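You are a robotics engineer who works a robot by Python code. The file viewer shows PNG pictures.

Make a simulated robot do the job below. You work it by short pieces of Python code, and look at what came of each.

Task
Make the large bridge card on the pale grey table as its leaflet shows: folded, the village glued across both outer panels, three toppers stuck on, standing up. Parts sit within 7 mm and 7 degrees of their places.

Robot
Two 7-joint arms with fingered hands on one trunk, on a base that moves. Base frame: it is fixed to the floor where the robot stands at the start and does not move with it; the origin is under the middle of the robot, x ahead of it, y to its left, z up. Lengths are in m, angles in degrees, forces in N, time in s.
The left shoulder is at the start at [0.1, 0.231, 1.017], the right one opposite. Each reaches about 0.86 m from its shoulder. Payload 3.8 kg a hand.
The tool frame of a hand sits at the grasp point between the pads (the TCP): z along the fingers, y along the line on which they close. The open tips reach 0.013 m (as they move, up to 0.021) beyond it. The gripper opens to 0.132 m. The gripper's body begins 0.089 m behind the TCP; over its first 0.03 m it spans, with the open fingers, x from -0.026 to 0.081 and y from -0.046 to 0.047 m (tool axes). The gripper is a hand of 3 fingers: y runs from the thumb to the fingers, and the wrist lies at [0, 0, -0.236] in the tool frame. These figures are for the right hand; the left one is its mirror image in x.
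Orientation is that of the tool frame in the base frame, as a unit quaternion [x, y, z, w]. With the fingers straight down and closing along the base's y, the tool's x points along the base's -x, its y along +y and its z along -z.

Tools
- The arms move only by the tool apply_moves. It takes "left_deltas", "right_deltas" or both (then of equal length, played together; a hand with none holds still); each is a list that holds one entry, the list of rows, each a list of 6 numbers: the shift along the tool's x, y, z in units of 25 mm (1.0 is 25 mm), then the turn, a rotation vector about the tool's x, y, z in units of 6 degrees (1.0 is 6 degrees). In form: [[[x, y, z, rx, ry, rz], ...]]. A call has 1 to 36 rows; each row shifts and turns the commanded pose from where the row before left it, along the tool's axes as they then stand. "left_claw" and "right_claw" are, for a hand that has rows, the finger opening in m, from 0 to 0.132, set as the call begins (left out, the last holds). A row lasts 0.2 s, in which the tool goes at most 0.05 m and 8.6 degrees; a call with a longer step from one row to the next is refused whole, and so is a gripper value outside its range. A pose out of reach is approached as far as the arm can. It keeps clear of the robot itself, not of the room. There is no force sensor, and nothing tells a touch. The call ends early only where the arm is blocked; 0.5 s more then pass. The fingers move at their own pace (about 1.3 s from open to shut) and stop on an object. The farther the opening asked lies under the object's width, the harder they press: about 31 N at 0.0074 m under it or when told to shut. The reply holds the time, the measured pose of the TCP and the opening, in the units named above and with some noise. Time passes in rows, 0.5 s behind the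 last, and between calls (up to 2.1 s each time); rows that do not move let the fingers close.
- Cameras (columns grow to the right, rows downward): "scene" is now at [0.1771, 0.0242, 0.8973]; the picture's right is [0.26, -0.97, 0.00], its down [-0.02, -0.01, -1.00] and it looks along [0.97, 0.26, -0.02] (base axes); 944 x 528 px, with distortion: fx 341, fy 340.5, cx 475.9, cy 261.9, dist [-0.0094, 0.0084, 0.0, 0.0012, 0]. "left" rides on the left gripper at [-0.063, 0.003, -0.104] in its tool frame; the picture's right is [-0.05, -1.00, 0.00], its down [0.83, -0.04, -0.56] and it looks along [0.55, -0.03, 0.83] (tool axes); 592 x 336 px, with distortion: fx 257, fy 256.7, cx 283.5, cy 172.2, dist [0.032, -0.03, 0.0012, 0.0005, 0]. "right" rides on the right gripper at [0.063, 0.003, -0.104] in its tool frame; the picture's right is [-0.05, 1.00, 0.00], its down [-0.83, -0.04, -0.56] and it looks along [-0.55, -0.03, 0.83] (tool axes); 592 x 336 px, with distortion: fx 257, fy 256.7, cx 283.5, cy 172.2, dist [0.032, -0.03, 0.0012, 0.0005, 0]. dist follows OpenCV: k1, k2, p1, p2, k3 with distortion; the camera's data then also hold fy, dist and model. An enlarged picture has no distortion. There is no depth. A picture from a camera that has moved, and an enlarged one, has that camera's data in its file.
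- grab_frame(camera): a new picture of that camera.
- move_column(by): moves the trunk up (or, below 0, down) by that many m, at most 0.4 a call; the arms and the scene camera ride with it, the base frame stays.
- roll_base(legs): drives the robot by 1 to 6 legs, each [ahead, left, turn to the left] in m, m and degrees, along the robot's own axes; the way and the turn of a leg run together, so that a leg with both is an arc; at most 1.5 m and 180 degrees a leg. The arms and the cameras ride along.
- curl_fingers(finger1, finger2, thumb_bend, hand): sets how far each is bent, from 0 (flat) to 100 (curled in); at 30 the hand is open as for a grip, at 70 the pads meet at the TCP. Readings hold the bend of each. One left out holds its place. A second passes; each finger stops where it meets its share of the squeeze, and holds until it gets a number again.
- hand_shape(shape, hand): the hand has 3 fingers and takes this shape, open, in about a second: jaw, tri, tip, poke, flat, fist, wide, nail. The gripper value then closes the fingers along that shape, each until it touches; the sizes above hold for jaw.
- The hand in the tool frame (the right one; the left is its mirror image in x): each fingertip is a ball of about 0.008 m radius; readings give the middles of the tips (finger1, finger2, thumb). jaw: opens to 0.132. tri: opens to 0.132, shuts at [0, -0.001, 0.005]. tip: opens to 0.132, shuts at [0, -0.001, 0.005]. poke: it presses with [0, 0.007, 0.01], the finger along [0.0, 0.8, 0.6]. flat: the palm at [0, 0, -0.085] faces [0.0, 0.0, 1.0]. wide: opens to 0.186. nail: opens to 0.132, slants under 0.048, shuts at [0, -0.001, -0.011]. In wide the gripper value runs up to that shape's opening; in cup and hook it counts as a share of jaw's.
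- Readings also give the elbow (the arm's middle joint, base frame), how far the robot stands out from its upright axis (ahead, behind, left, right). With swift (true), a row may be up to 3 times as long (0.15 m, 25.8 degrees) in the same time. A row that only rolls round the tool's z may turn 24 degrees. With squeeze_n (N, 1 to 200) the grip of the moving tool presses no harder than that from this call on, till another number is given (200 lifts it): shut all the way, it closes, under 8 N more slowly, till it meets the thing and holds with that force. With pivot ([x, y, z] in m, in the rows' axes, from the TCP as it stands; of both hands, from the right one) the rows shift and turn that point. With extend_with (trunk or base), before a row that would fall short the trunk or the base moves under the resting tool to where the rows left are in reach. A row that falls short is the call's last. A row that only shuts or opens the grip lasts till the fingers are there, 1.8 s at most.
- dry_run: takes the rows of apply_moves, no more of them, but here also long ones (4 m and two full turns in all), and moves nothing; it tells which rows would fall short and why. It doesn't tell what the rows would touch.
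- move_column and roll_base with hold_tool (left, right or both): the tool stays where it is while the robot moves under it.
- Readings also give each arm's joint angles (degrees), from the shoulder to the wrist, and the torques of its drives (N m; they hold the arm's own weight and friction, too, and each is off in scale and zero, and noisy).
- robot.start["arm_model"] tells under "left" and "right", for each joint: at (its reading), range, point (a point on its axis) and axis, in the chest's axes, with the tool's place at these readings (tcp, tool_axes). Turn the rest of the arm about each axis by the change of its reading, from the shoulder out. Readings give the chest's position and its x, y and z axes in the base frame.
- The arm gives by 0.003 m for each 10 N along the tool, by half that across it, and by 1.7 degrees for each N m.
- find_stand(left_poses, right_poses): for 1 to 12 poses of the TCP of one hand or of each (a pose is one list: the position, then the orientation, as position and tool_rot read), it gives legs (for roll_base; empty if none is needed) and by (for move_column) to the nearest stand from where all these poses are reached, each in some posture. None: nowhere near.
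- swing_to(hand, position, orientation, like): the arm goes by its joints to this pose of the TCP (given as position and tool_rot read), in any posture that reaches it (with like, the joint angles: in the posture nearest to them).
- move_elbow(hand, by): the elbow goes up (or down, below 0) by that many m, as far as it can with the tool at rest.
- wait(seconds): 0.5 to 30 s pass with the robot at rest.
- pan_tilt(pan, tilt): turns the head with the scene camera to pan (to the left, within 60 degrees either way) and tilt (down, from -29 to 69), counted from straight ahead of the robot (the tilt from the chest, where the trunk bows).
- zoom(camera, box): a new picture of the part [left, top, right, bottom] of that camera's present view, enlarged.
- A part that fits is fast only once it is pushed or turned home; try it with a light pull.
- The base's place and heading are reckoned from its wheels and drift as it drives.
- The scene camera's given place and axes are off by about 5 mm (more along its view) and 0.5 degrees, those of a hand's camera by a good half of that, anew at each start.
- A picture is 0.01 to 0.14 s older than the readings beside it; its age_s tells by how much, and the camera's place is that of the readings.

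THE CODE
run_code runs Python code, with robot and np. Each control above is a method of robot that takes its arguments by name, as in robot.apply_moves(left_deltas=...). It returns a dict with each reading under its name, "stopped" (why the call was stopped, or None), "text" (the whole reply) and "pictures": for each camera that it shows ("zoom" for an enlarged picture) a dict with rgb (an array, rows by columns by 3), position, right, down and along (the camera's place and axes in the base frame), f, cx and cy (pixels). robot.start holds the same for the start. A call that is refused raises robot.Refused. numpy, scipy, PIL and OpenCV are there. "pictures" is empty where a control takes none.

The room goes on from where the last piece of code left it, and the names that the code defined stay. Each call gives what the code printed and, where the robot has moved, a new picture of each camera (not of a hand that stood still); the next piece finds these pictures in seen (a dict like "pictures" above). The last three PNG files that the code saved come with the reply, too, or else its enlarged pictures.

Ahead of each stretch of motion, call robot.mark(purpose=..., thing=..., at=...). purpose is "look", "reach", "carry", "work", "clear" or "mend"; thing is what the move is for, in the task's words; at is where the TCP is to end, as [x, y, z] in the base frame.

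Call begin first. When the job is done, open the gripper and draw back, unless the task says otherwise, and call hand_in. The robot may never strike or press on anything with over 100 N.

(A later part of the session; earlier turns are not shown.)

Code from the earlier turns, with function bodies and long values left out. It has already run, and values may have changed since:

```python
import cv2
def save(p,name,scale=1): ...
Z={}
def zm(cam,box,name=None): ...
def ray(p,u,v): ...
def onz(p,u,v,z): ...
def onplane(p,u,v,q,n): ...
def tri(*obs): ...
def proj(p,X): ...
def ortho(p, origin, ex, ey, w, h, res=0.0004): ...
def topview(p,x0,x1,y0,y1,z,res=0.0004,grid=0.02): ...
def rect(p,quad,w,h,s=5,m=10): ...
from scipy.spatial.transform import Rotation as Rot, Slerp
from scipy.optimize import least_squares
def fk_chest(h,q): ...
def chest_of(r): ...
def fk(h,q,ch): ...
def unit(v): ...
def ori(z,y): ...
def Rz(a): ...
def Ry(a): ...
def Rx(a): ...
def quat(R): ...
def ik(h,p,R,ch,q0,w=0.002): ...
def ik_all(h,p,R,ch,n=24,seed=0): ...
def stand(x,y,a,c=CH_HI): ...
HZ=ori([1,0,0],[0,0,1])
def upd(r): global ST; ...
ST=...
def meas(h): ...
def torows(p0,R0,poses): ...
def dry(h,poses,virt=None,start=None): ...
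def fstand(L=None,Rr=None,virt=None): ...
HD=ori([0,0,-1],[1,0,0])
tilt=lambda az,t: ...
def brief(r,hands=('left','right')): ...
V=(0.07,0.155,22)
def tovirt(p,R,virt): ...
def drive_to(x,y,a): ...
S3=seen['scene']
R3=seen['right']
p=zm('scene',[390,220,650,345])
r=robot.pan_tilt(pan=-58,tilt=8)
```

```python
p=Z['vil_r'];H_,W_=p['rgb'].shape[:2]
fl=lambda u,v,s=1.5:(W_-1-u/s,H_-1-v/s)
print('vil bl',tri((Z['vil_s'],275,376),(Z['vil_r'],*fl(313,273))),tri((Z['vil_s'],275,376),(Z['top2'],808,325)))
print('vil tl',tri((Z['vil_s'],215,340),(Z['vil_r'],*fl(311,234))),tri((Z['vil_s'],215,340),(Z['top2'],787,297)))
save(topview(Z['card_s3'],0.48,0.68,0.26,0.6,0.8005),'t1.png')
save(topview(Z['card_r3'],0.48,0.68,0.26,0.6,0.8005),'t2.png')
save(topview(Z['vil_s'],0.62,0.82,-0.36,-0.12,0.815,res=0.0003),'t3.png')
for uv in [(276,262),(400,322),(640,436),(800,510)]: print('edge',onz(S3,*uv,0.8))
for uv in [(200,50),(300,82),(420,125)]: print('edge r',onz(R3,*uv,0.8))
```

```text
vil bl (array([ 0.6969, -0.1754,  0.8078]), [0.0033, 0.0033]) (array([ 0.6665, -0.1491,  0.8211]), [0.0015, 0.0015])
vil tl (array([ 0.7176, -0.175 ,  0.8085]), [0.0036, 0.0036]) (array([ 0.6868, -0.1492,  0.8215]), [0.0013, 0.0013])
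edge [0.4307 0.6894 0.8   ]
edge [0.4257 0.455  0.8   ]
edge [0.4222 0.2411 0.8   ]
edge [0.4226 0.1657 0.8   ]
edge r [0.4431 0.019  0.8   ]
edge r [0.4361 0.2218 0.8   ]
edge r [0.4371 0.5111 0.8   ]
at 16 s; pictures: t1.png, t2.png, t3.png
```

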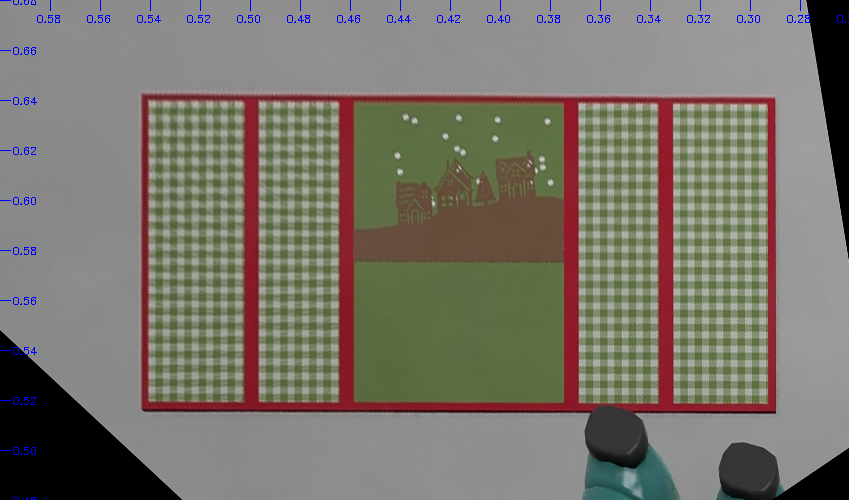

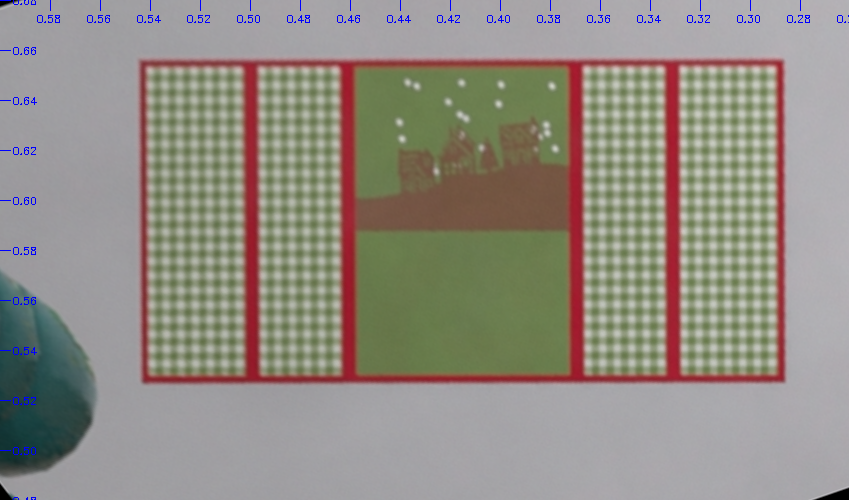

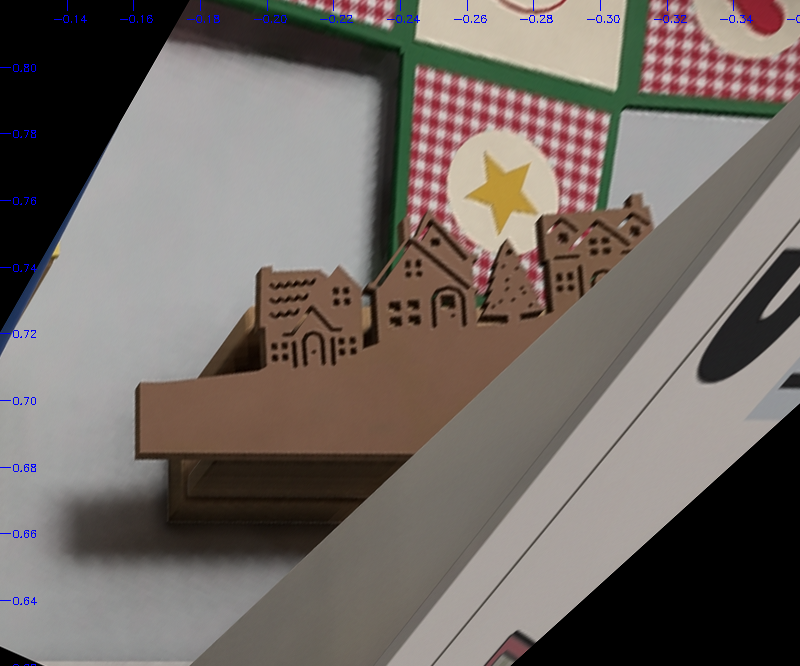

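```python
from scipy.interpolate import CubicSpline, PchipInterpolator
from scipy.spatial.transform import RotationSpline
CMD={}
def sync(h=None):
    for k in ([h] if h else ['left','right']): CMD[k]=meas(k)
def path(p0,R0,wps,v=0.15,w=35,n=None,ease=True):
    """smooth path through waypoints; v m/s, w deg/s peak"""
    P=[np.array(p0,float)]+[np.array(p,float) for p,_ in wps];Rs=[R0]+[R for _,R in wps]
    seg=[max(np.linalg.norm(P[i+1]-P[i])/v,np.degrees(Rot.from_matrix(Rs[i].T@Rs[i+1]).magnitude())/w,1e-4) for i in range(len(P)-1)]
    T=np.r_[0,np.cumsum(seg)]
    fp=PchipInterpolator(T,np.array(P)) if len(P)>2 else (lambda t:P[0]+(P[1]-P[0])*t/T[-1])
    sl=Slerp(T,Rot.from_matrix(np.array(Rs)))
    n0=n
    n=n or max(2,int(np.ceil(T[-1]/0.2))+(2 if ease else 0))
    while True:
        wts=np.ones(n)
        if ease and n>=4:
            wts[0]=wts[-1]=0.35;wts[1]=wts[-2]=0.75 if n>4 else 1
        ts=np.minimum(np.cumsum(wts)/wts.sum()*T[-1],T[-1])
        out=[(np.array(fp(t)),sl(t).as_matrix()) for t in ts]
        rows=np.array(torows(P[0],R0,out))
        if (np.linalg.norm(rows[:,:3],axis=1).max()<1.96 and np.linalg.norm(rows[:,3:],axis=1).max()<1.42): return out
        if n0: raise ValueError('too few rows')
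        n+=1
def play(L=None,R=None,lc=None,rc=None,quiet=False,**kw):
    """L,R: lists of poses (one a row)"""
    n=max(len(L or []),len(R or []));args={}
    seq={}
    for h,s in (('left',L),('right',R)):
        if s: seq[h]=list(s)+[s[-1]]*(n-len(s))
    for i in range(0,n,36):
        args=dict(kw)
        for h,s in seq.items(): args[h+'_deltas']=[torows(*CMD[h],s[i:i+36])]
        if lc is not None: args['left_claw']=float(lc)
        if rc is not None: args['right_claw']=float(rc)
        r=robot.apply_moves(**args);upd(r)
        for h,s in seq.items(): CMD[h]=s[min(i+36,n)-1]
        if r['stopped']:
            print('STOPPED',r['stopped']);print(r['text'][:600])
            for h in seq: sync(h)
            break
    if not quiet:
        for h in seq: rep(h)
    return r
def rep(h):
    p,R=meas(h);pc,Rc=CMD[h]
    print('t %.1f'%ST['time'],h,p,'err mm',((p-pc)*1000).round(1),'rot',np.degrees(Rot.from_matrix(R@Rc.T).as_rotvec()).round(1),'open',ST[h+'_opening'],'bend',ST[h+'_bend'])
    print('    q',ST[h+'_joint angles'],'elbow',ST[h+'_elbow'],'tq',ST[h+'_joint torques'])
    print('    tips',ST[h+'_fingertips'])
def go(h,wps,claw=None,v=0.15,w=35,n=None,hold=0,ease=True,**kw):
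    ps=path(*CMD[h],wps,v,w,n,ease);ps+= [ps[-1]]*hold
    return play(**{('L' if h=='left' else 'R'):ps,('lc' if h=='left' else 'rc'):claw},**kw)
def tipsw(h):
    p,R=meas(h);return np.array(ST[h+'_fingertips'])@R.T+p
def dryp(h,wps,v=0.2,w=40):
    ps=path(*CMD[h],wps,v,w)
    if len(ps)>36: ps=[ps[i] for i in np.linspace(0,len(ps)-1,36).round().astype(int)]
    print(dry(h,ps,start=CMD[h]))
sync()
dryp('right',[([0.595,0.4155,0.87],HD),([0.595,0.4155,0.815],HD),([0.47,0.355,0.815],HD)])
dryp('right',[([0.595,0.4155,0.87],Rx(10)@HD),([0.595,0.4155,0.815],Rx(10)@HD),([0.47,0.355,0.815],HD)])
print(Rx(10)@HD)
```

```text
every row is in reach
right fingertips at the last pose, as now bent (base frame): [[0.544, 0.367, 0.811], [0.544, 0.343, 0.811], [0.395, 0.355, 0.812]]
every row is in reach
right fingertips at the last pose, as now bent (base frame): [[0.544, 0.366, 0.811], [0.544, 0.342, 0.811], [0.395, 0.354, 0.812]]
[[ 0.      1.      0.    ]
 [ 0.9848  0.      0.1736]
 [ 0.1736  0.     -0.9848]]
at 16 s; pictures: scene
```

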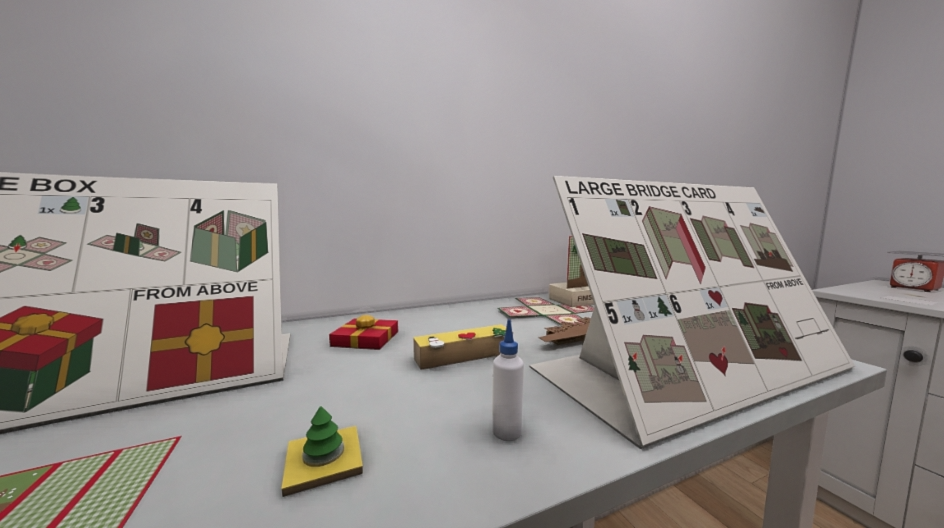

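```python
robot.mark(purpose='reach',thing='large bridge card, centre panel',at=[0.595,0.4155,0.82])
r=robot.pan_tilt(pan=8,tilt=38);upd(r)
r=go('right',[([0.57,0.39,0.93],Rz(8)@HD),([0.595,0.4155,0.85],HD)],claw=0.04,v=0.2,w=40)
```

```text
t 21.9 right [0.5945 0.4147 0.8511] err mm [-0.5 -0.8  1.1] rot [-0.2  0.   0.2] open 0.0404 bend [58.0, 58.0, 58.0]
    q [116.7, 18.2, -96.5, 49.7, 108.5, -76.4, 75.1] elbow [0.4943, 0.1402, 1.1494] tq [15.15, 6.81, 3.7, -1.96, 0.03, 0.13, 0.04]
    tips [[0.0117, 0.0276, 0.0043], [-0.0112, 0.0278, 0.0047], [-0.0003, -0.0286, 0.0035]]
at 22 s; pictures: scene, right
```

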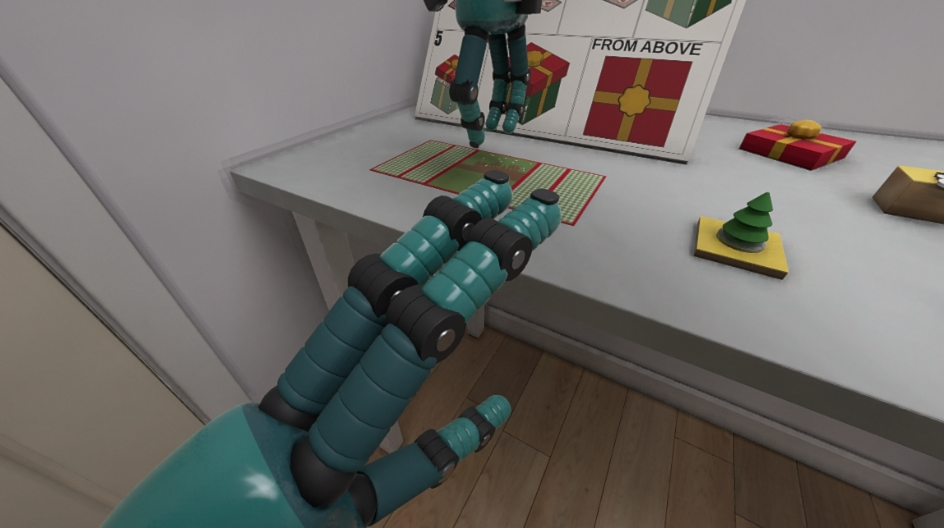

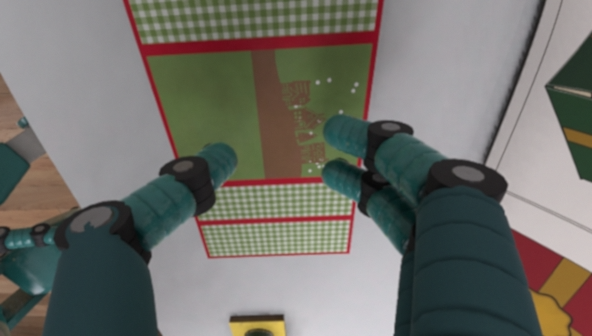

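```python
S5=seen['scene'];R5=seen['right'];ST5=ST
def overlay(p,pts=(),balls=(),lines=(),s=1,col=(255,255,0)):
    im=np.ascontiguousarray(p['rgb']).copy()
    if s!=1: im=cv2.resize(im,None,fx=s,fy=s,interpolation=cv2.INTER_CUBIC)
    f=lambda uv:tuple(int(round(((x+0.5)*s-0.5)*16)) for x in uv)
    for X in balls:
        X=np.array(X);d=unit(X-p['position']);a=unit(np.cross(d,[0.3,0.2,1]));b=np.cross(d,a)
        ring=[X+0.008*(a*np.cos(t)+b*np.sin(t)) for t in np.linspace(0,2*np.pi,40)]
        cv2.polylines(im,[np.array([f(u) for u in proj(p,ring)],np.int32)],True,col,1,cv2.LINE_AA,4)
    for X in pts:
        cv2.circle(im,f(proj(p,X)[0]),40,(255,0,255),1,cv2.LINE_AA,4)
    for ln in lines:
        cv2.polylines(im,[np.array([f(u) for u in proj(p,ln)],np.int32)],False,(0,255,255),1,cv2.LINE_AA,4)
    return im
p=zm('scene',[440,90,550,160]);Z['rt_s5']=p;save(overlay(p,balls=tipsw('right')),'t1.png')
p=zm('right',[180,100,390,220]);Z['rt_r5']=p;save(overlay(p,balls=tipsw('right'),s=1.6),'t2.png')
p=zm('scene',[450,160,580,250]);Z['lt_s5']=p
p2=zm('scene',[430,380,540,450]);Z['lth_s5']=p2
save(np.vstack([overlay(p,balls=tipsw('left')),overlay(p2,balls=tipsw('left'))]),'t3.png')
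Z['card_s5']=zm('scene',[360,125,620,240])
```

```text
at 22 s; pictures: t1.png, t2.png, t3.png
```

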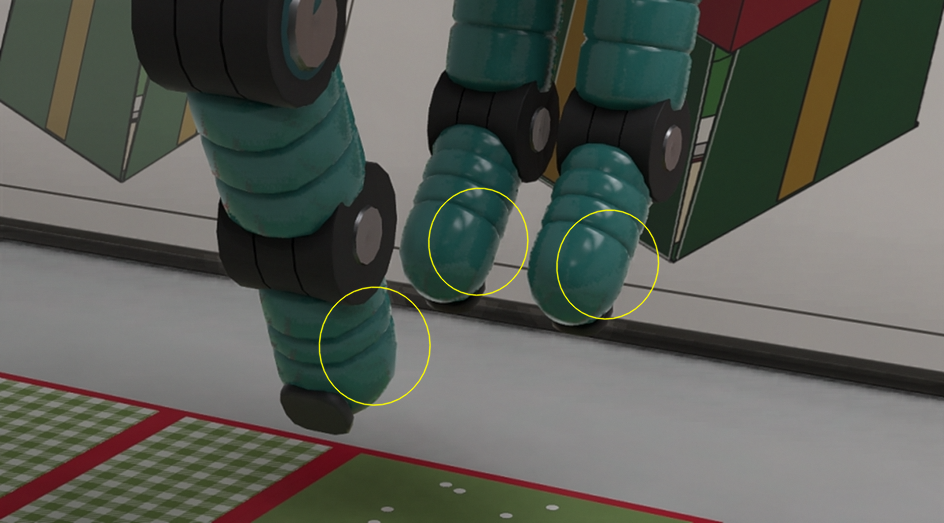

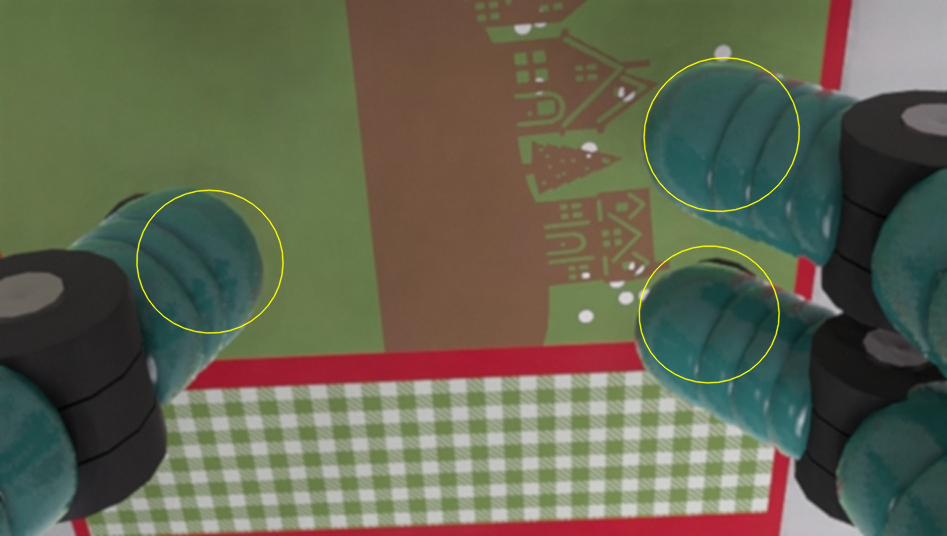

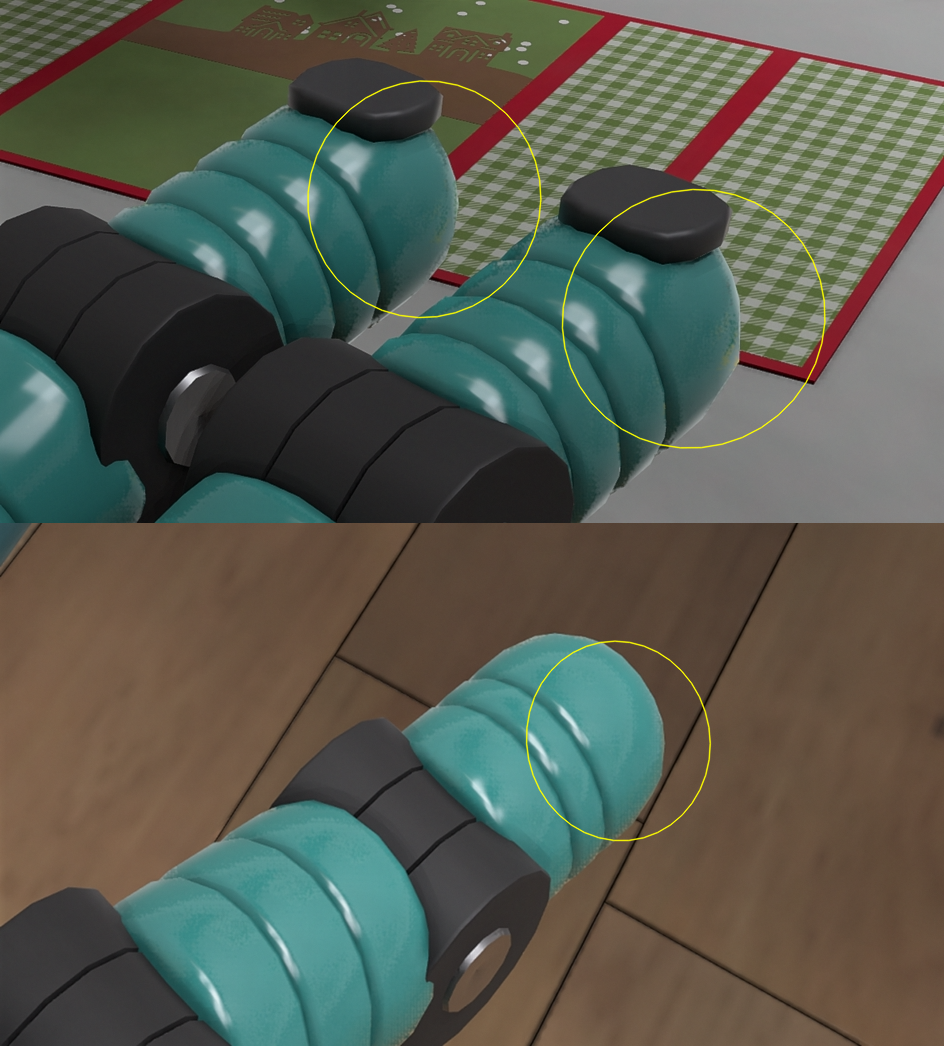

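```python
Z['card_r5']=zm('right',[110,0,400,270])
save(np.vstack([topview(Z['card_s5'],0.5,0.67,0.27,0.56,0.8005,res=0.0003),topview(R5,0.5,0.67,0.27,0.56,0.8005,res=0.0003)]),'t1.png')
p=zm('left',[270,90,330,320]);Z['card_l3']=p;save(np.rot90(p['rgb'],-1).copy(),'t2.png',2)
pL=zm('left',[40,80,200,220]);Z['lt_l']=pL
pL2=zm('left',[380,110,520,220]);Z['lth_l']=pL2
save(np.vstack([overlay(pL,balls=tipsw('left'),s=1.6),overlay(pL2,balls=tipsw('left'),s=1.6)]),'t3.png')
print(p['rgb'].shape,pL['rgb'].shape,pL2['rgb'].shape)
```

```text
(335, 592, 3) (335, 592, 3) (335, 592, 3)
at 22 s; pictures: t1.png, t2.png, t3.png
```

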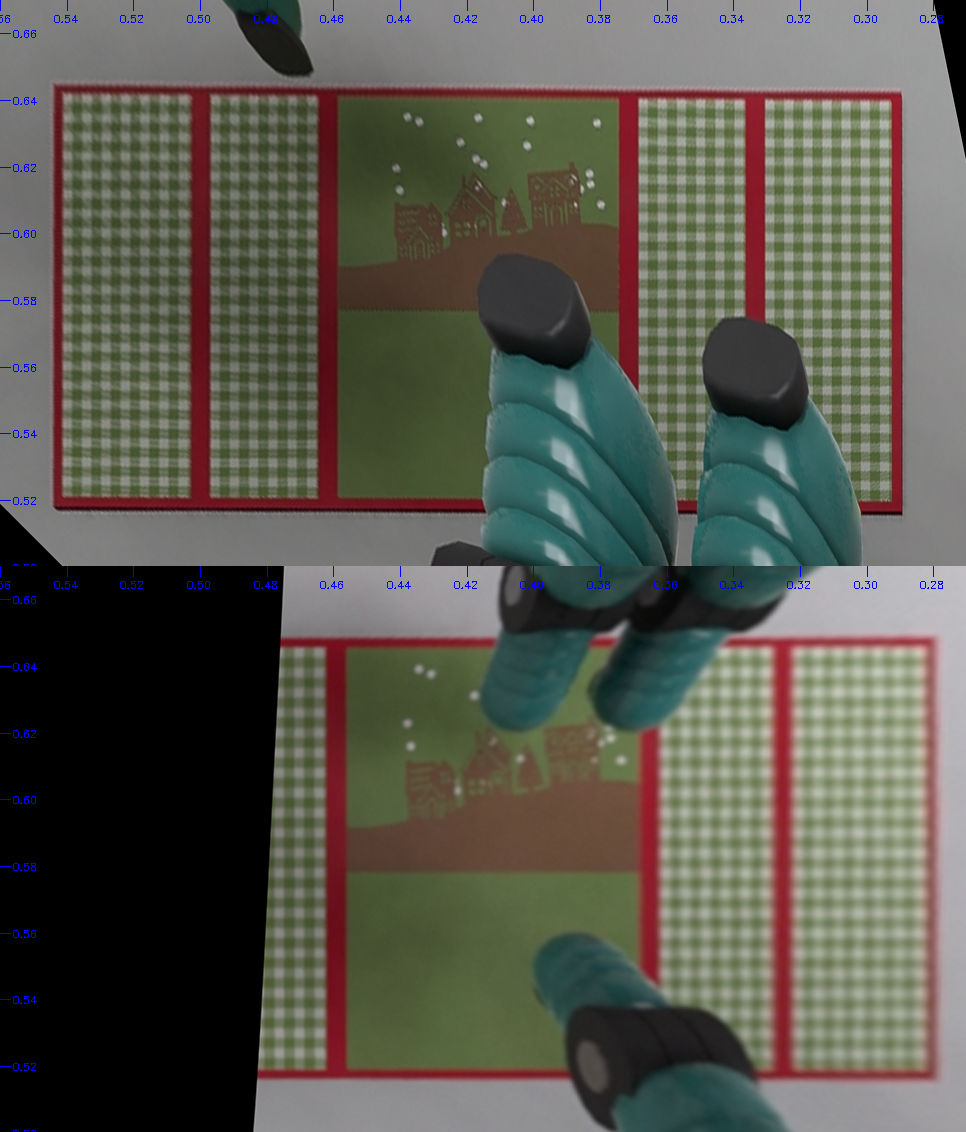

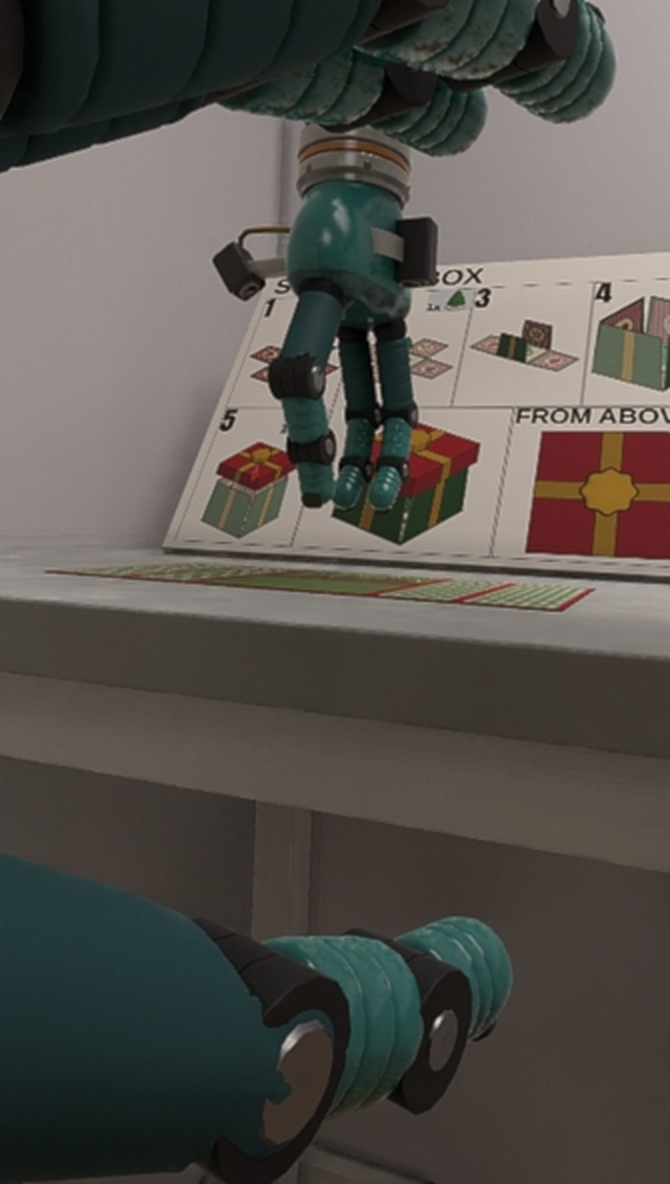

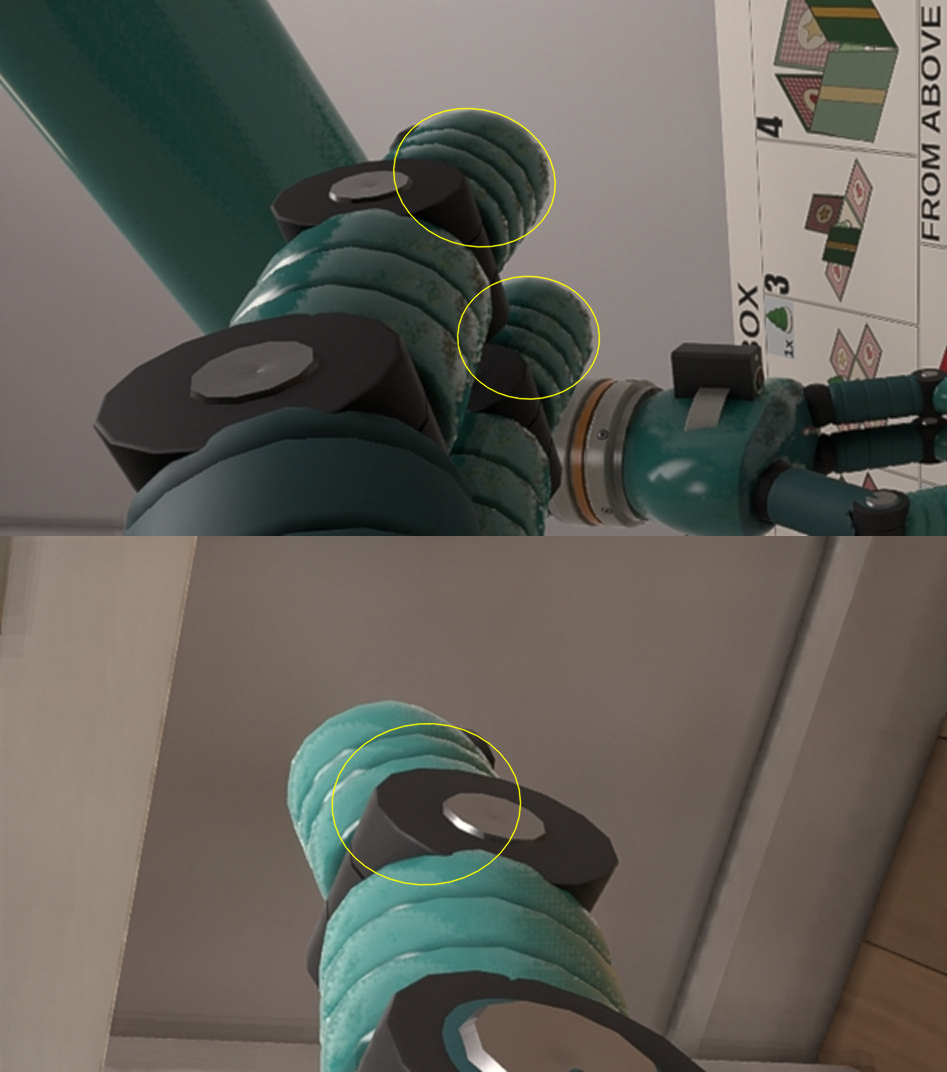

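```python
def tv2uv(p,c,r,x1,y1,z,res): return proj(p,[x1-r*res,y1-c*res,z])[0]
OBS=[]  # (cam,stand,picture,u,v,point name or xyz,sigma in rad)
def addtv(cam,stn,p,d,x1,y1,z,res,sig=0.0008):
    for k,(c,r) in d.items(): OBS.append((cam,stn,p,*tv2uv(p,c,r,x1,y1,z,res),k,sig))
addtv('scene',1,Z['card_s5'],dict(FL=(54,85),FR=(901,93),NR=(902,512),NL=(54,508),gFL=(338,96),gNL=(338,497),d1=(407,117),d2=(419,121),d3=(396,168),d4=(399,190),d5=(601,204)),0.67,0.56,0.8005,0.0003)
addtv('right',1,R5,dict(FR=(938,71),NR=(938,513),gFL=(346,81),gNL=(346,503),d1=(419,103),d2=(431,108),d3=(407,157),d4=(411,180),d5=(621,194)),0.67,0.56,0.8005,0.0003,0.002)
addtv('scene',1,Z['card_s3'],dict(FL=(141,94),FR=(775,98),NR=(776,411),NL=(142,409),d1=(405,117),d2=(414,121),d3=(397,155),d4=(400,172),d5=(550,183)),0.68,0.6,0.8005,0.0004)
addtv('right',1,Z['card_r3'],dict(FL=(139,60),FR=(784,60),NR=(785,381),NL=(142,383),d1=(407,83),d2=(417,86),d3=(399,122),d4=(402,139),d5=(555,149)),0.68,0.6,0.8005,0.0004,0.0015)
addtv('scene',0,Z['card1'],dict(FL=(111,87),FR=(753,86),NR=(756,404),NL=(114,407),d1=(377,108),d2=(387,112),d3=(370,147),d4=(373,164),d5=(525,174)),0.68,0.6,0.8005,0.0004)
rl=lambda u,v:((v+.5)/2-.5,334-((u+.5)/2-.5))
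for k,uv in dict(NR=(563,610),FR=(596,590),NL=(45,571)).items(): OBS.append(('left',1,Z['card_l3'],*rl(*uv),k,0.002))
tr,tl=tipsw('right'),tipsw('left')
OBS+=[('left',1,Z['card_l3'],*rl(348,492),tr[0],0.002),('left',1,Z['card_l3'],*rl(385,493),tr[1],0.002)]
OBS+=[('scene',1,Z['rt_s5'],451,249,tr[0],0.0015),('scene',1,Z['rt_s5'],579,272,tr[1],0.0015),('scene',1,Z['rt_s5'],341,349,tr[2],0.003)]
def addshift(cam,p,X,du,dv,s,sig):
    uv=proj(p,X)[0];OBS.append((cam,1,p,uv[0]+du/s,uv[1]+dv/s,X,sig))
addshift('right',Z['rt_r5'],tr[0],1,8,1.6,0.004);addshift('right',Z['rt_r5'],tr[1],-5,16,1.6,0.004);addshift('right',Z['rt_r5'],tr[2],-21,-2,1.6,0.004)
addshift('left',Z['lt_l'],tl[0],-4,1,1.6,0.004);addshift('left',Z['lt_l'],tl[1],-6,2,1.6,0.004);addshift('left',Z['lth_l'],tl[2],-43,-22,1.6,0.004)
addshift('scene',Z['lt_s5'],tl[1],-84,-10,1,0.008);addshift('scene',Z['lt_s5'],tl[0],-85,-10,1,0.008);addshift('scene',Z['lth_s5'],tl[2],-47,-7,1,0.003)
# other fixed points
OBS+=[('scene',1,Z['vil_s'],275,376,'vbl',0.0008),('right',1,Z['vil_r'],*fl(313,273),'vbl',0.0015),('scene',0,Z['top2'],808,325,'vbl',0.0008),
      ('scene',1,Z['vil_s'],215,340,'vtl',0.0008),('right',1,Z['vil_r'],*fl(311,234),'vtl',0.0015),('scene',0,Z['top2'],787,297,'vtl',0.0008),
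      ('scene',0,Z['mid1'],684,208,'vtl',0.0008),('scene',0,Z['mid1'],696,233,'vbl',0.0008),
      ('scene',0,Z['mid1'],354,140,'gtip',0.0008),('scene',0,Z['top2'],303,56,'gtip',0.0008),('scene',1,Z['glue_s'],469,37,'gtip',0.0008),
      ('scene',0,Z['mid1'],227,134,'bnl',0.0008),('scene',0,Z['top2'],94,200,'bnl',0.0008),('scene',1,Z['top_s'],131,289,'bnl',0.0008),
      ('scene',0,Z['mid1'],232,99,'bfl',0.0008),('scene',0,Z['top2'],101,162,'bfl',0.0008),('scene',1,Z['top_s'],71,207,'bfl',0.0008),
      ('scene',0,Z['mid1'],558,127,'bfr',0.0008),('scene',0,Z['top2'],592,191,'bfr',0.0008),('scene',1,Z['top_s'],829,97,'bfr',0.0008),
      ('scene',0,Z['mid1'],573,293,'lb',0.0008),('scene',0,Z['top2'],622,406,'lb',0.0008),('scene',1,Z['glue_s'],546,214,'lb',0.0008),('right',1,Z['vil_r'],*fl(170,323),'lb',0.0015)]
rl15=lambda u,v:((v+.5)/1.5-.5,334-((u+.5)/1.5-.5))
OBS+=[('left',0,Z['side1'],*rl15(135,166),'gtip',0.0015),('left',0,Z['side1'],*rl15(299,463),'lb',0.0015),('left',0,Z['side1'],*rl15(362,434),'vtl',0.002)]
CAMS=['scene','right','left']
def camR(p): return np.stack([p['right'],p['down'],p['along']],1)
def fixcam(p,e):
    q=dict(p);Rc=camR(p);U,_,Vt=np.linalg.svd(Rc);Rc=U@Vt
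    q['position']=np.array(p['position'])+Rc@e[:3];Rn=Rc@Rot.from_rotvec(e[3:]).as_matrix()
    q['right'],q['down'],q['along']=Rn.T;return q
PLANE=['FL','FR','NR','NL','gFL','gNL','d1','d2','d3','d4','d5']
def BA(nst=2,ref=1,verbose=True):
    names=sorted({o[5] for o in OBS if isinstance(o[5],str)})
    X0=[]
    for k in names:
        ob=[(o[2],o[3],o[4]) for o in OBS if isinstance(o[5],str) and o[5]==k]
        X0.append(tri(*ob)[0] if len(ob)>1 else onz(*ob[0],0.8))
    loc=[np.linalg.solve(camR(o[2]),ray(o[2],o[3],o[4])[1]) for o in OBS]
    def unpack(x):
        return {c:x[6*i:6*i+6] for i,c in enumerate(CAMS)},x[18:18+3*nst].reshape(-1,3),x[18+3*nst],dict(zip(names,x[19+3*nst:].reshape(-1,3)))
    def f(x):
        E,D,zt,P=unpack(x);res=[]
        for o,l in zip(OBS,loc):
            q=fixcam(o[2],E[o[0]]);X=o[5]
            if isinstance(X,str): X=Rz(np.degrees(D[o[1]][2]))@P[X]+[D[o[1]][0],D[o[1]][1],0]
            d=camR(q).T@(X-q['position']);res+=list(np.cross(unit(d),unit(l))/o[6])
        for c in CAMS: res+=list(E[c]/np.array([0.004,0.004,0.006,0.007,0.007,0.007])*(1 if c=='scene' else 1.7))
        for i in range(nst): res+=list(D[i]/(1e-5 if i==ref else 0.03))
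        for k in PLANE: res.append((P[k][2]-zt)/0.0001)
        res.append((zt-0.8006)/0.004)
        return np.array(res)
    s=least_squares(f,np.r_[np.zeros(18+3*nst),0.8006,np.ravel(X0)],x_scale=0.001,loss='soft_l1',f_scale=2)
    E,D,zt,P=unpack(s.x)
    cov=np.sqrt(np.diag(np.linalg.inv(s.jac.T@s.jac)))
    if verbose:
        for i,c in enumerate(CAMS): print(c,(E[c][:3]*1000).round(1),np.degrees(E[c][3:]).round(2),'+-',(cov[6*i:6*i+3]*1000).round(1),np.degrees(cov[6*i+3:6*i+6]).round(2))
        print('drift',D,'zt',zt,cov[18+3*nst])
        for k in names: print(k,P[k])
        rr=np.linalg.norm(s.fun[:3*len(OBS)].reshape(-1,3),axis=1)
        print('rms',np.sqrt((rr**2).mean()),[(i,OBS[i][0],OBS[i][5] if isinstance(OBS[i][5],str) else 'tip',round(rr[i],1)) for i in np.where(rr>2)[0]])
    return E,D,zt,P
E,D,zt,P=BA()
```

```text
scene [4.5 0.2 0.3] [ 0.08  0.09 -0.28] +- [0.7 0.6 0.3] [0.08 0.1  0.04]
right [ 0.7 -0.7  5.9] [ 0.52  0.19 -0.03] +- [0.4 0.4 0.6] [0.06 0.05 0.08]
left [ 2.7  1.  -3.2] [ 0.01 -0.09  0.13] +- [0.6 0.6 0.6] [0.1  0.12 0.14]
drift [[ 0.0016  0.002   0.0083]
 [-0.     -0.     -0.    ]] zt 0.8001878032074744 0.0003504881172070906
FL [0.6472 0.5405 0.8002]
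FR [0.6478 0.2862 0.8002]
NL [0.5198 0.5394 0.8002]
NR [0.5207 0.2857 0.8001]
bfl [0.7344 0.0335 0.8346]
bfr [ 0.736  -0.1169  0.8343]
bnl [0.6958 0.0331 0.8339]
d1 [0.6387 0.4348 0.8002]
d2 [0.6373 0.4312 0.8002]
d3 [0.6232 0.438  0.8002]
d4 [0.6165 0.4369 0.8002]
d5 [0.6125 0.3765 0.8002]
gFL [0.6453 0.4557 0.8002]
gNL [0.5233 0.4551 0.8002]
gtip [ 0.5263 -0.0111  0.9171]
lb [ 0.6452 -0.1136  0.8011]
vbl [ 0.6809 -0.1668  0.8156]
vtl [ 0.7022 -0.167   0.8159]
rms 1.0035142577497052 [(np.int64(50), 'left', 'tip', np.float64(2.7)), (np.int64(51), 'left', 'tip', np.float64(2.8)), (np.int64(57), 'right', 'tip', np.float64(3.5)), (np.int64(60), 'left', 'tip', np.float64(2.0)), (np.int64(63), 'scene', 'tip', np.float64(2.1)), (np.int64(88), 'left', 'gtip', np.float64(2.6))]
at 22 s; pictures: none, as the robot has not moved
```

```python
def cal(p,cam): return fixcam(p,E[cam])
def zc(cam,box,name=None):
    p=cal(zm(cam,box),cam)
    if name: Z[name]=p
    return p
def look(cam,X,half,name=None):
    """enlarged calibrated picture round the world point X, half = half width in m"""
    p=cal(robot.grab_frame(camera=cam)['pictures'][cam],cam)
    u,v=proj(p,X)[0];d=np.linalg.norm(np.array(X)-p['position']);c=(np.array(X)-p['position'])@p['along']/d
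    hw=half/d*p['f']/c**1.5;H,W=p['rgb'].shape[:2];hh=hw*H/W
    return zc(cam,[int(max(0,u-hw)),int(max(0,v-hh)),int(min(W,u+hw)),int(min(H,v+hh))],name)
save(topview(cal(S5,'scene'),0.38,0.66,0.1,0.6,0.7997,res=0.0005),'t1.png')
r=go('right',[([0.598,0.413,0.82],HD),([0.598,0.413,0.8125],HD)],v=0.04,hold=1)
print(tipsw('right'))
save(overlay(look('left',[0.598,0.413,0.81],0.04),balls=tipsw('right'),s=1.6),'t2.png')
save(overlay(look('scene',[0.598,0.413,0.81],0.06),balls=tipsw('right')),'t3.png')
```

```text
t 23.6 right [0.5986 0.4133 0.8151] err mm [0.6 0.3 2.6] rot [-0.1 -0.1  0.2] open 0.0405 bend [58.0, 58.0, 58.0]
    q [113.0, 16.5, -96.8, 47.3, 106.3, -74.0, 74.1] elbow [0.4975, 0.1438, 1.1249] tq [14.43, 6.61, 3.02, -1.53, 0.14, 0.08, 0.01]
    tips [[0.0117, 0.0276, 0.0043], [-0.0112, 0.0278, 0.0047], [-0.0003, -0.0286, 0.0035]]
[[0.6262 0.4251 0.8108]
 [0.6264 0.4022 0.8105]
 [0.57   0.4129 0.8116]]
at 24 s; pictures: scene, right, t1.png, t2.png, t3.png
```

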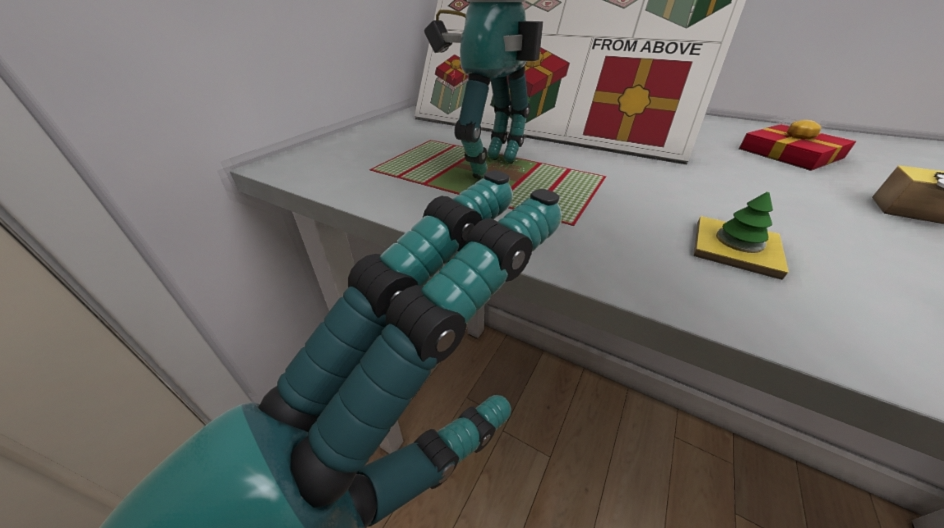

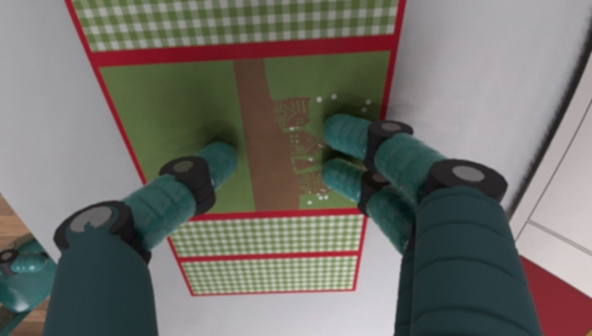

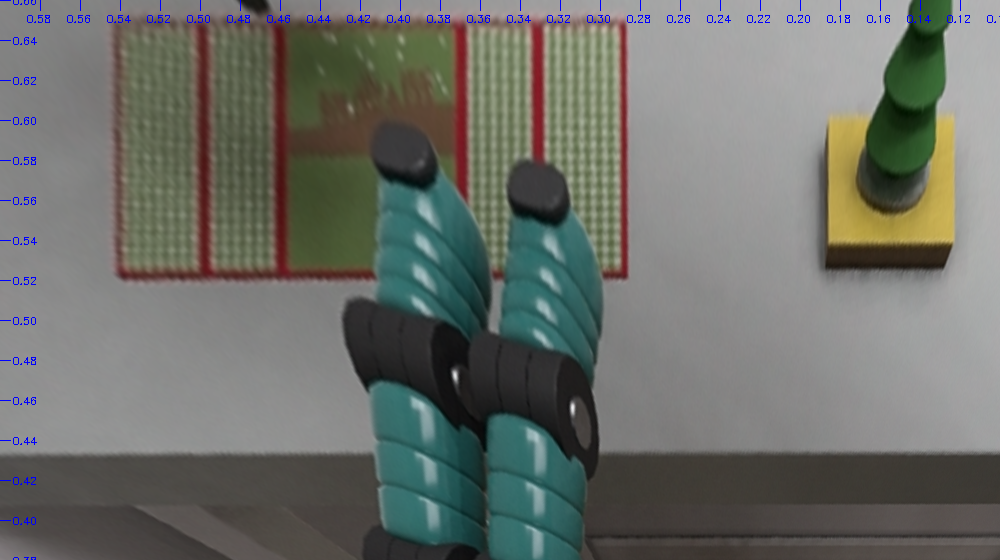

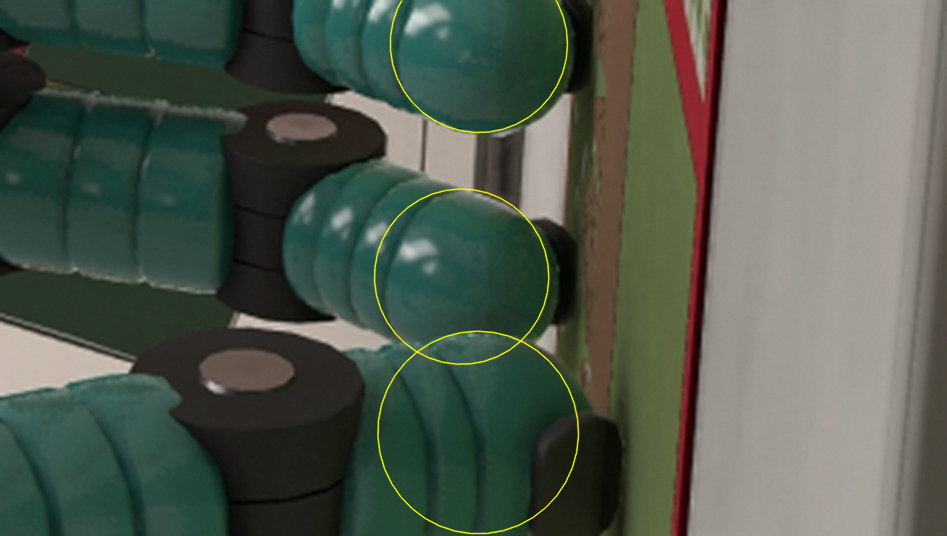

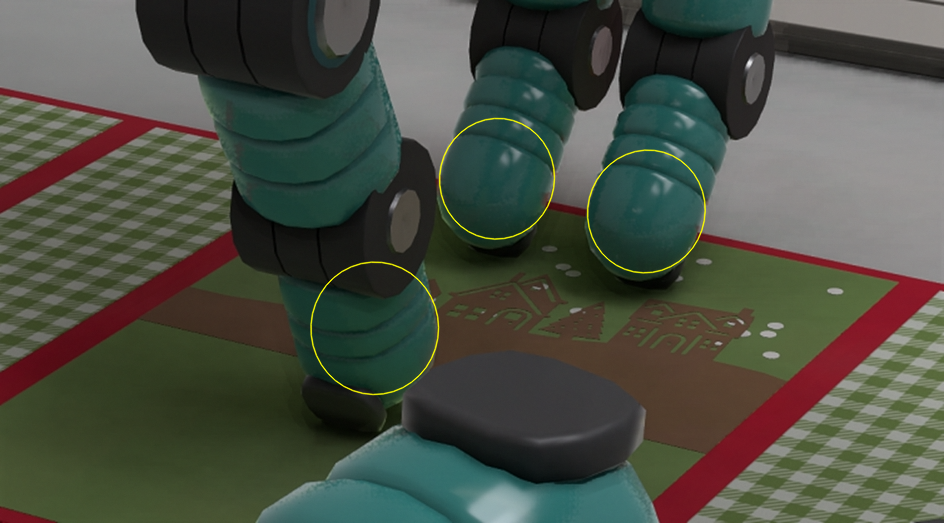

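```python
robot.mark(purpose='carry',thing='large bridge card, to overhang the table edge',at=[0.476,0.35,0.8125])
r=go('right',[([0.578,0.403,0.812],HD)],v=0.04)
save(topview(cal(r['pictures']['right'],'right'),0.46,0.67,0.25,0.5,0.8003,res=0.0004),'t1.png')
```

```text
t 25.1 right [0.5789 0.4038 0.8142] err mm [0.9 0.8 2.2] rot [ 0.  -0.3  0.2] open 0.0409 bend [58.0, 58.0, 58.0]
    q [113.8, 20.3, -97.2, 57.5, 104.7, -72.1, 80.5] elbow [0.5014, 0.1264, 1.134] tq [12.99, 4.82, 3.14, -1.24, 0.65, -0.38, -0.01]
    tips [[0.0117, 0.0276, 0.0043], [-0.0112, 0.0278, 0.0047], [-0.0003, -0.0286, 0.0035]]
Traceback (most recent call last):
  File "code30", line 4, in <module>
    save(topview(cal(r['pictures']['right'],'right'),0.46,0.67,0.25,0.5,0.8003,res=0.0004),'t1.png')
                     ~~~~~~~~~~~~~^^^^^^^^^
KeyError: 'right'
at 25 s; pictures: scene, right
```

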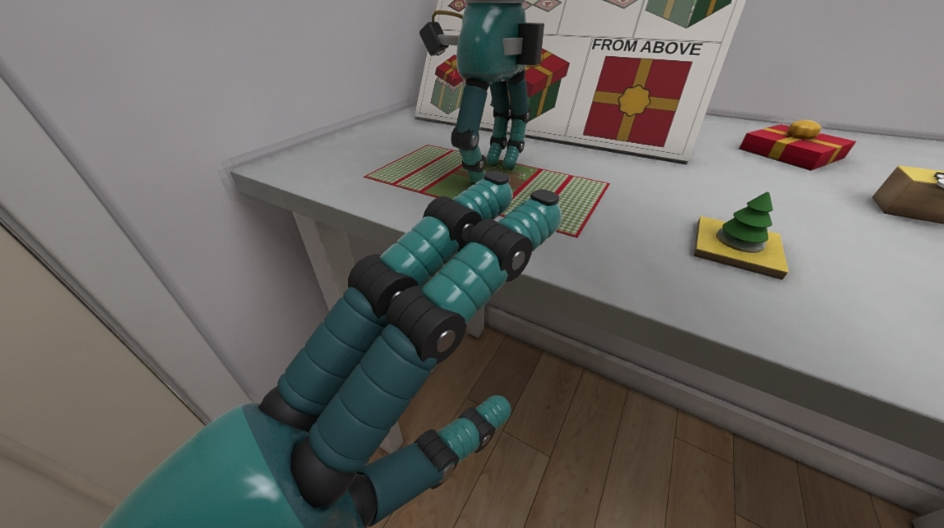

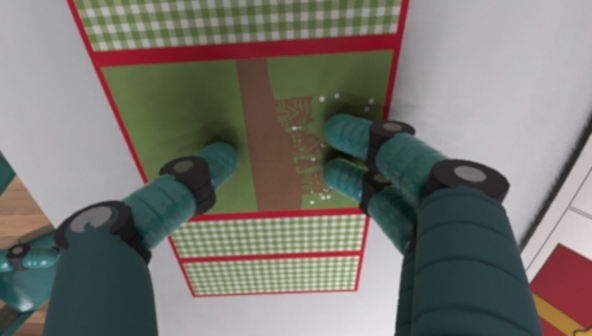

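```python
r=go('right',[([0.4745,0.35,0.812],HD)],v=0.06)
for yaw in (0,-8):
    Ry_=Rz(yaw)@HZ
    dryp('left',[([0.365,0.25,0.803],Ry_),([0.41,0.243,0.8003],Ry_),([0.41,0.255,0.828],Ry_),([0.41,0.30,0.835],Ry_),([0.41,0.28,0.838],Ry_),([0.365,0.28,0.838],Ry_),([0.365,0.457,0.80],HZ),([0.41,0.457,0.80],HZ),([0.41,0.40,0.835],HZ)],v=0.1)
S6=cal(robot.grab_frame(camera='scene')['pictures']['scene'],'scene');R6=cal(robot.grab_frame(camera='right')['pictures']['right'],'right')
save(np.vstack([topview(S6,0.37,0.55,0.18,0.5,0.8003,res=0.0004),topview(R6,0.37,0.55,0.18,0.5,0.8003,res=0.0004)]),'t1.png')
```

```text
t 28.0 right [0.4749 0.3502 0.8157] err mm [0.4 0.2 3.7] rot [-0.1 -0.1  0.2] open 0.0401 bend [58.0, 58.0, 58.0]
    q [117.6, 30.2, -100.8, 92.7, 98.7, -64.6, 105.9] elbow [0.5216, 0.0825, 1.1735] tq [11.6, 4.53, 3.92, -0.99, 0.38, -0.06, -0.05]
    tips [[0.0124, 0.0274, 0.0049], [-0.0112, 0.0278, 0.0047], [-0.0003, -0.0286, 0.0035]]
every row is in reach
left fingertips at the last pose, as now bent (base frame): [[0.416, 0.387, 0.91], [0.416, 0.411, 0.91], [0.415, 0.399, 0.761]]
every row is in reach
left fingertips at the last pose, as now bent (base frame): [[0.416, 0.387, 0.91], [0.416, 0.411, 0.91], [0.415, 0.399, 0.761]]
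at 28 s; pictures: scene, right, t1.png
```

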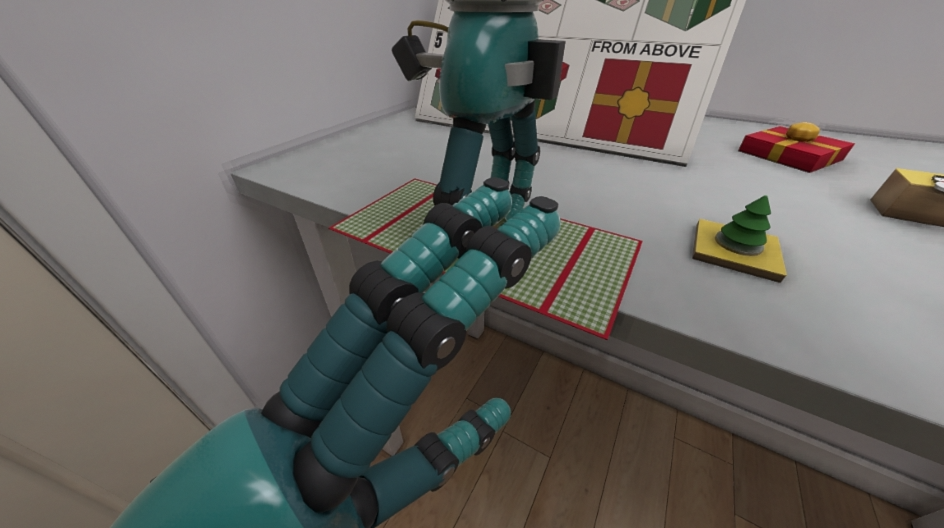

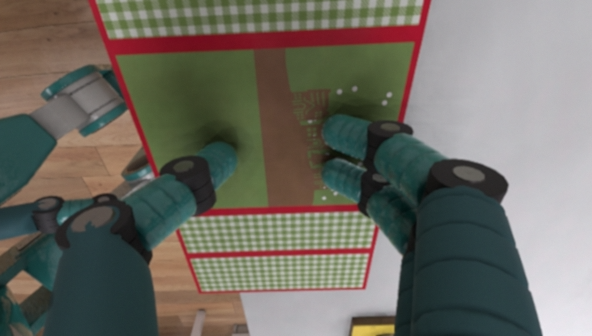

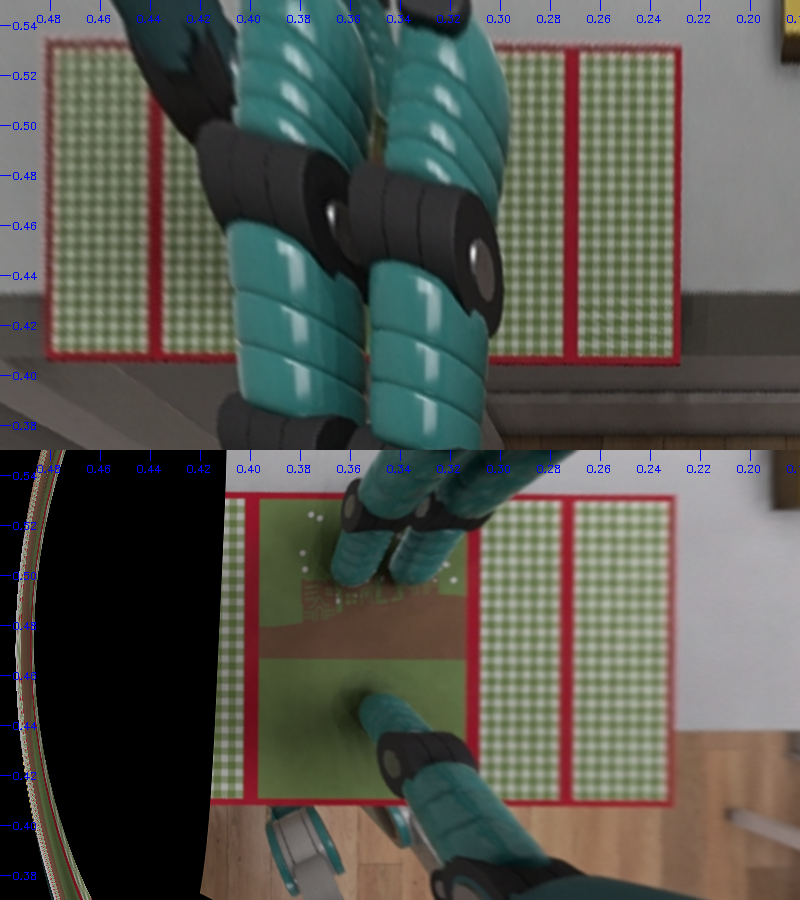

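```python
print(ST['chest position'],ST['chest axes'],ST['left_position'],ST['robot x, y, heading'])
t=tipsw('right');print(t)
p=look('left',[0.46,0.35,0.81],0.045)
save(np.rot90(overlay(p,balls=t,s=1.8,lines=[[[x-0.01,y,0.8003],[x+0.01,y,0.8003]] for x,y,_ in t]),-1).copy(),'t2.png')
r=robot.wait(seconds=0.5);upd(r);rep('right')
```

```text
[0.0922, 0.161, 1.124] [[0.8665, 0.3511, -0.3549], [-0.3755, 0.9268, 0.0], [0.3289, 0.1332, 0.9349]] [0.3461, 0.2762, 0.8295] [0.0686, 0.1508, 22.1]
[[0.5023 0.3627 0.8108]
 [0.5027 0.3391 0.8111]
 [0.4463 0.3498 0.8122]]
t 28.6 right [0.4748 0.3501 0.8156] err mm [0.3 0.1 3.6] rot [-0.1 -0.1  0.2] open 0.0405 bend [58.0, 58.0, 58.0]
    q [117.5, 30.2, -100.8, 92.7, 98.7, -64.6, 105.8] elbow [0.5216, 0.0825, 1.1735] tq [11.69, 5.18, 3.83, -0.85, 0.27, -0.01, -0.04]
    tips [[0.0118, 0.0279, 0.0055], [-0.0112, 0.0278, 0.0047], [-0.0003, -0.0286, 0.0035]]
at 29 s; pictures: scene, t2.png
```

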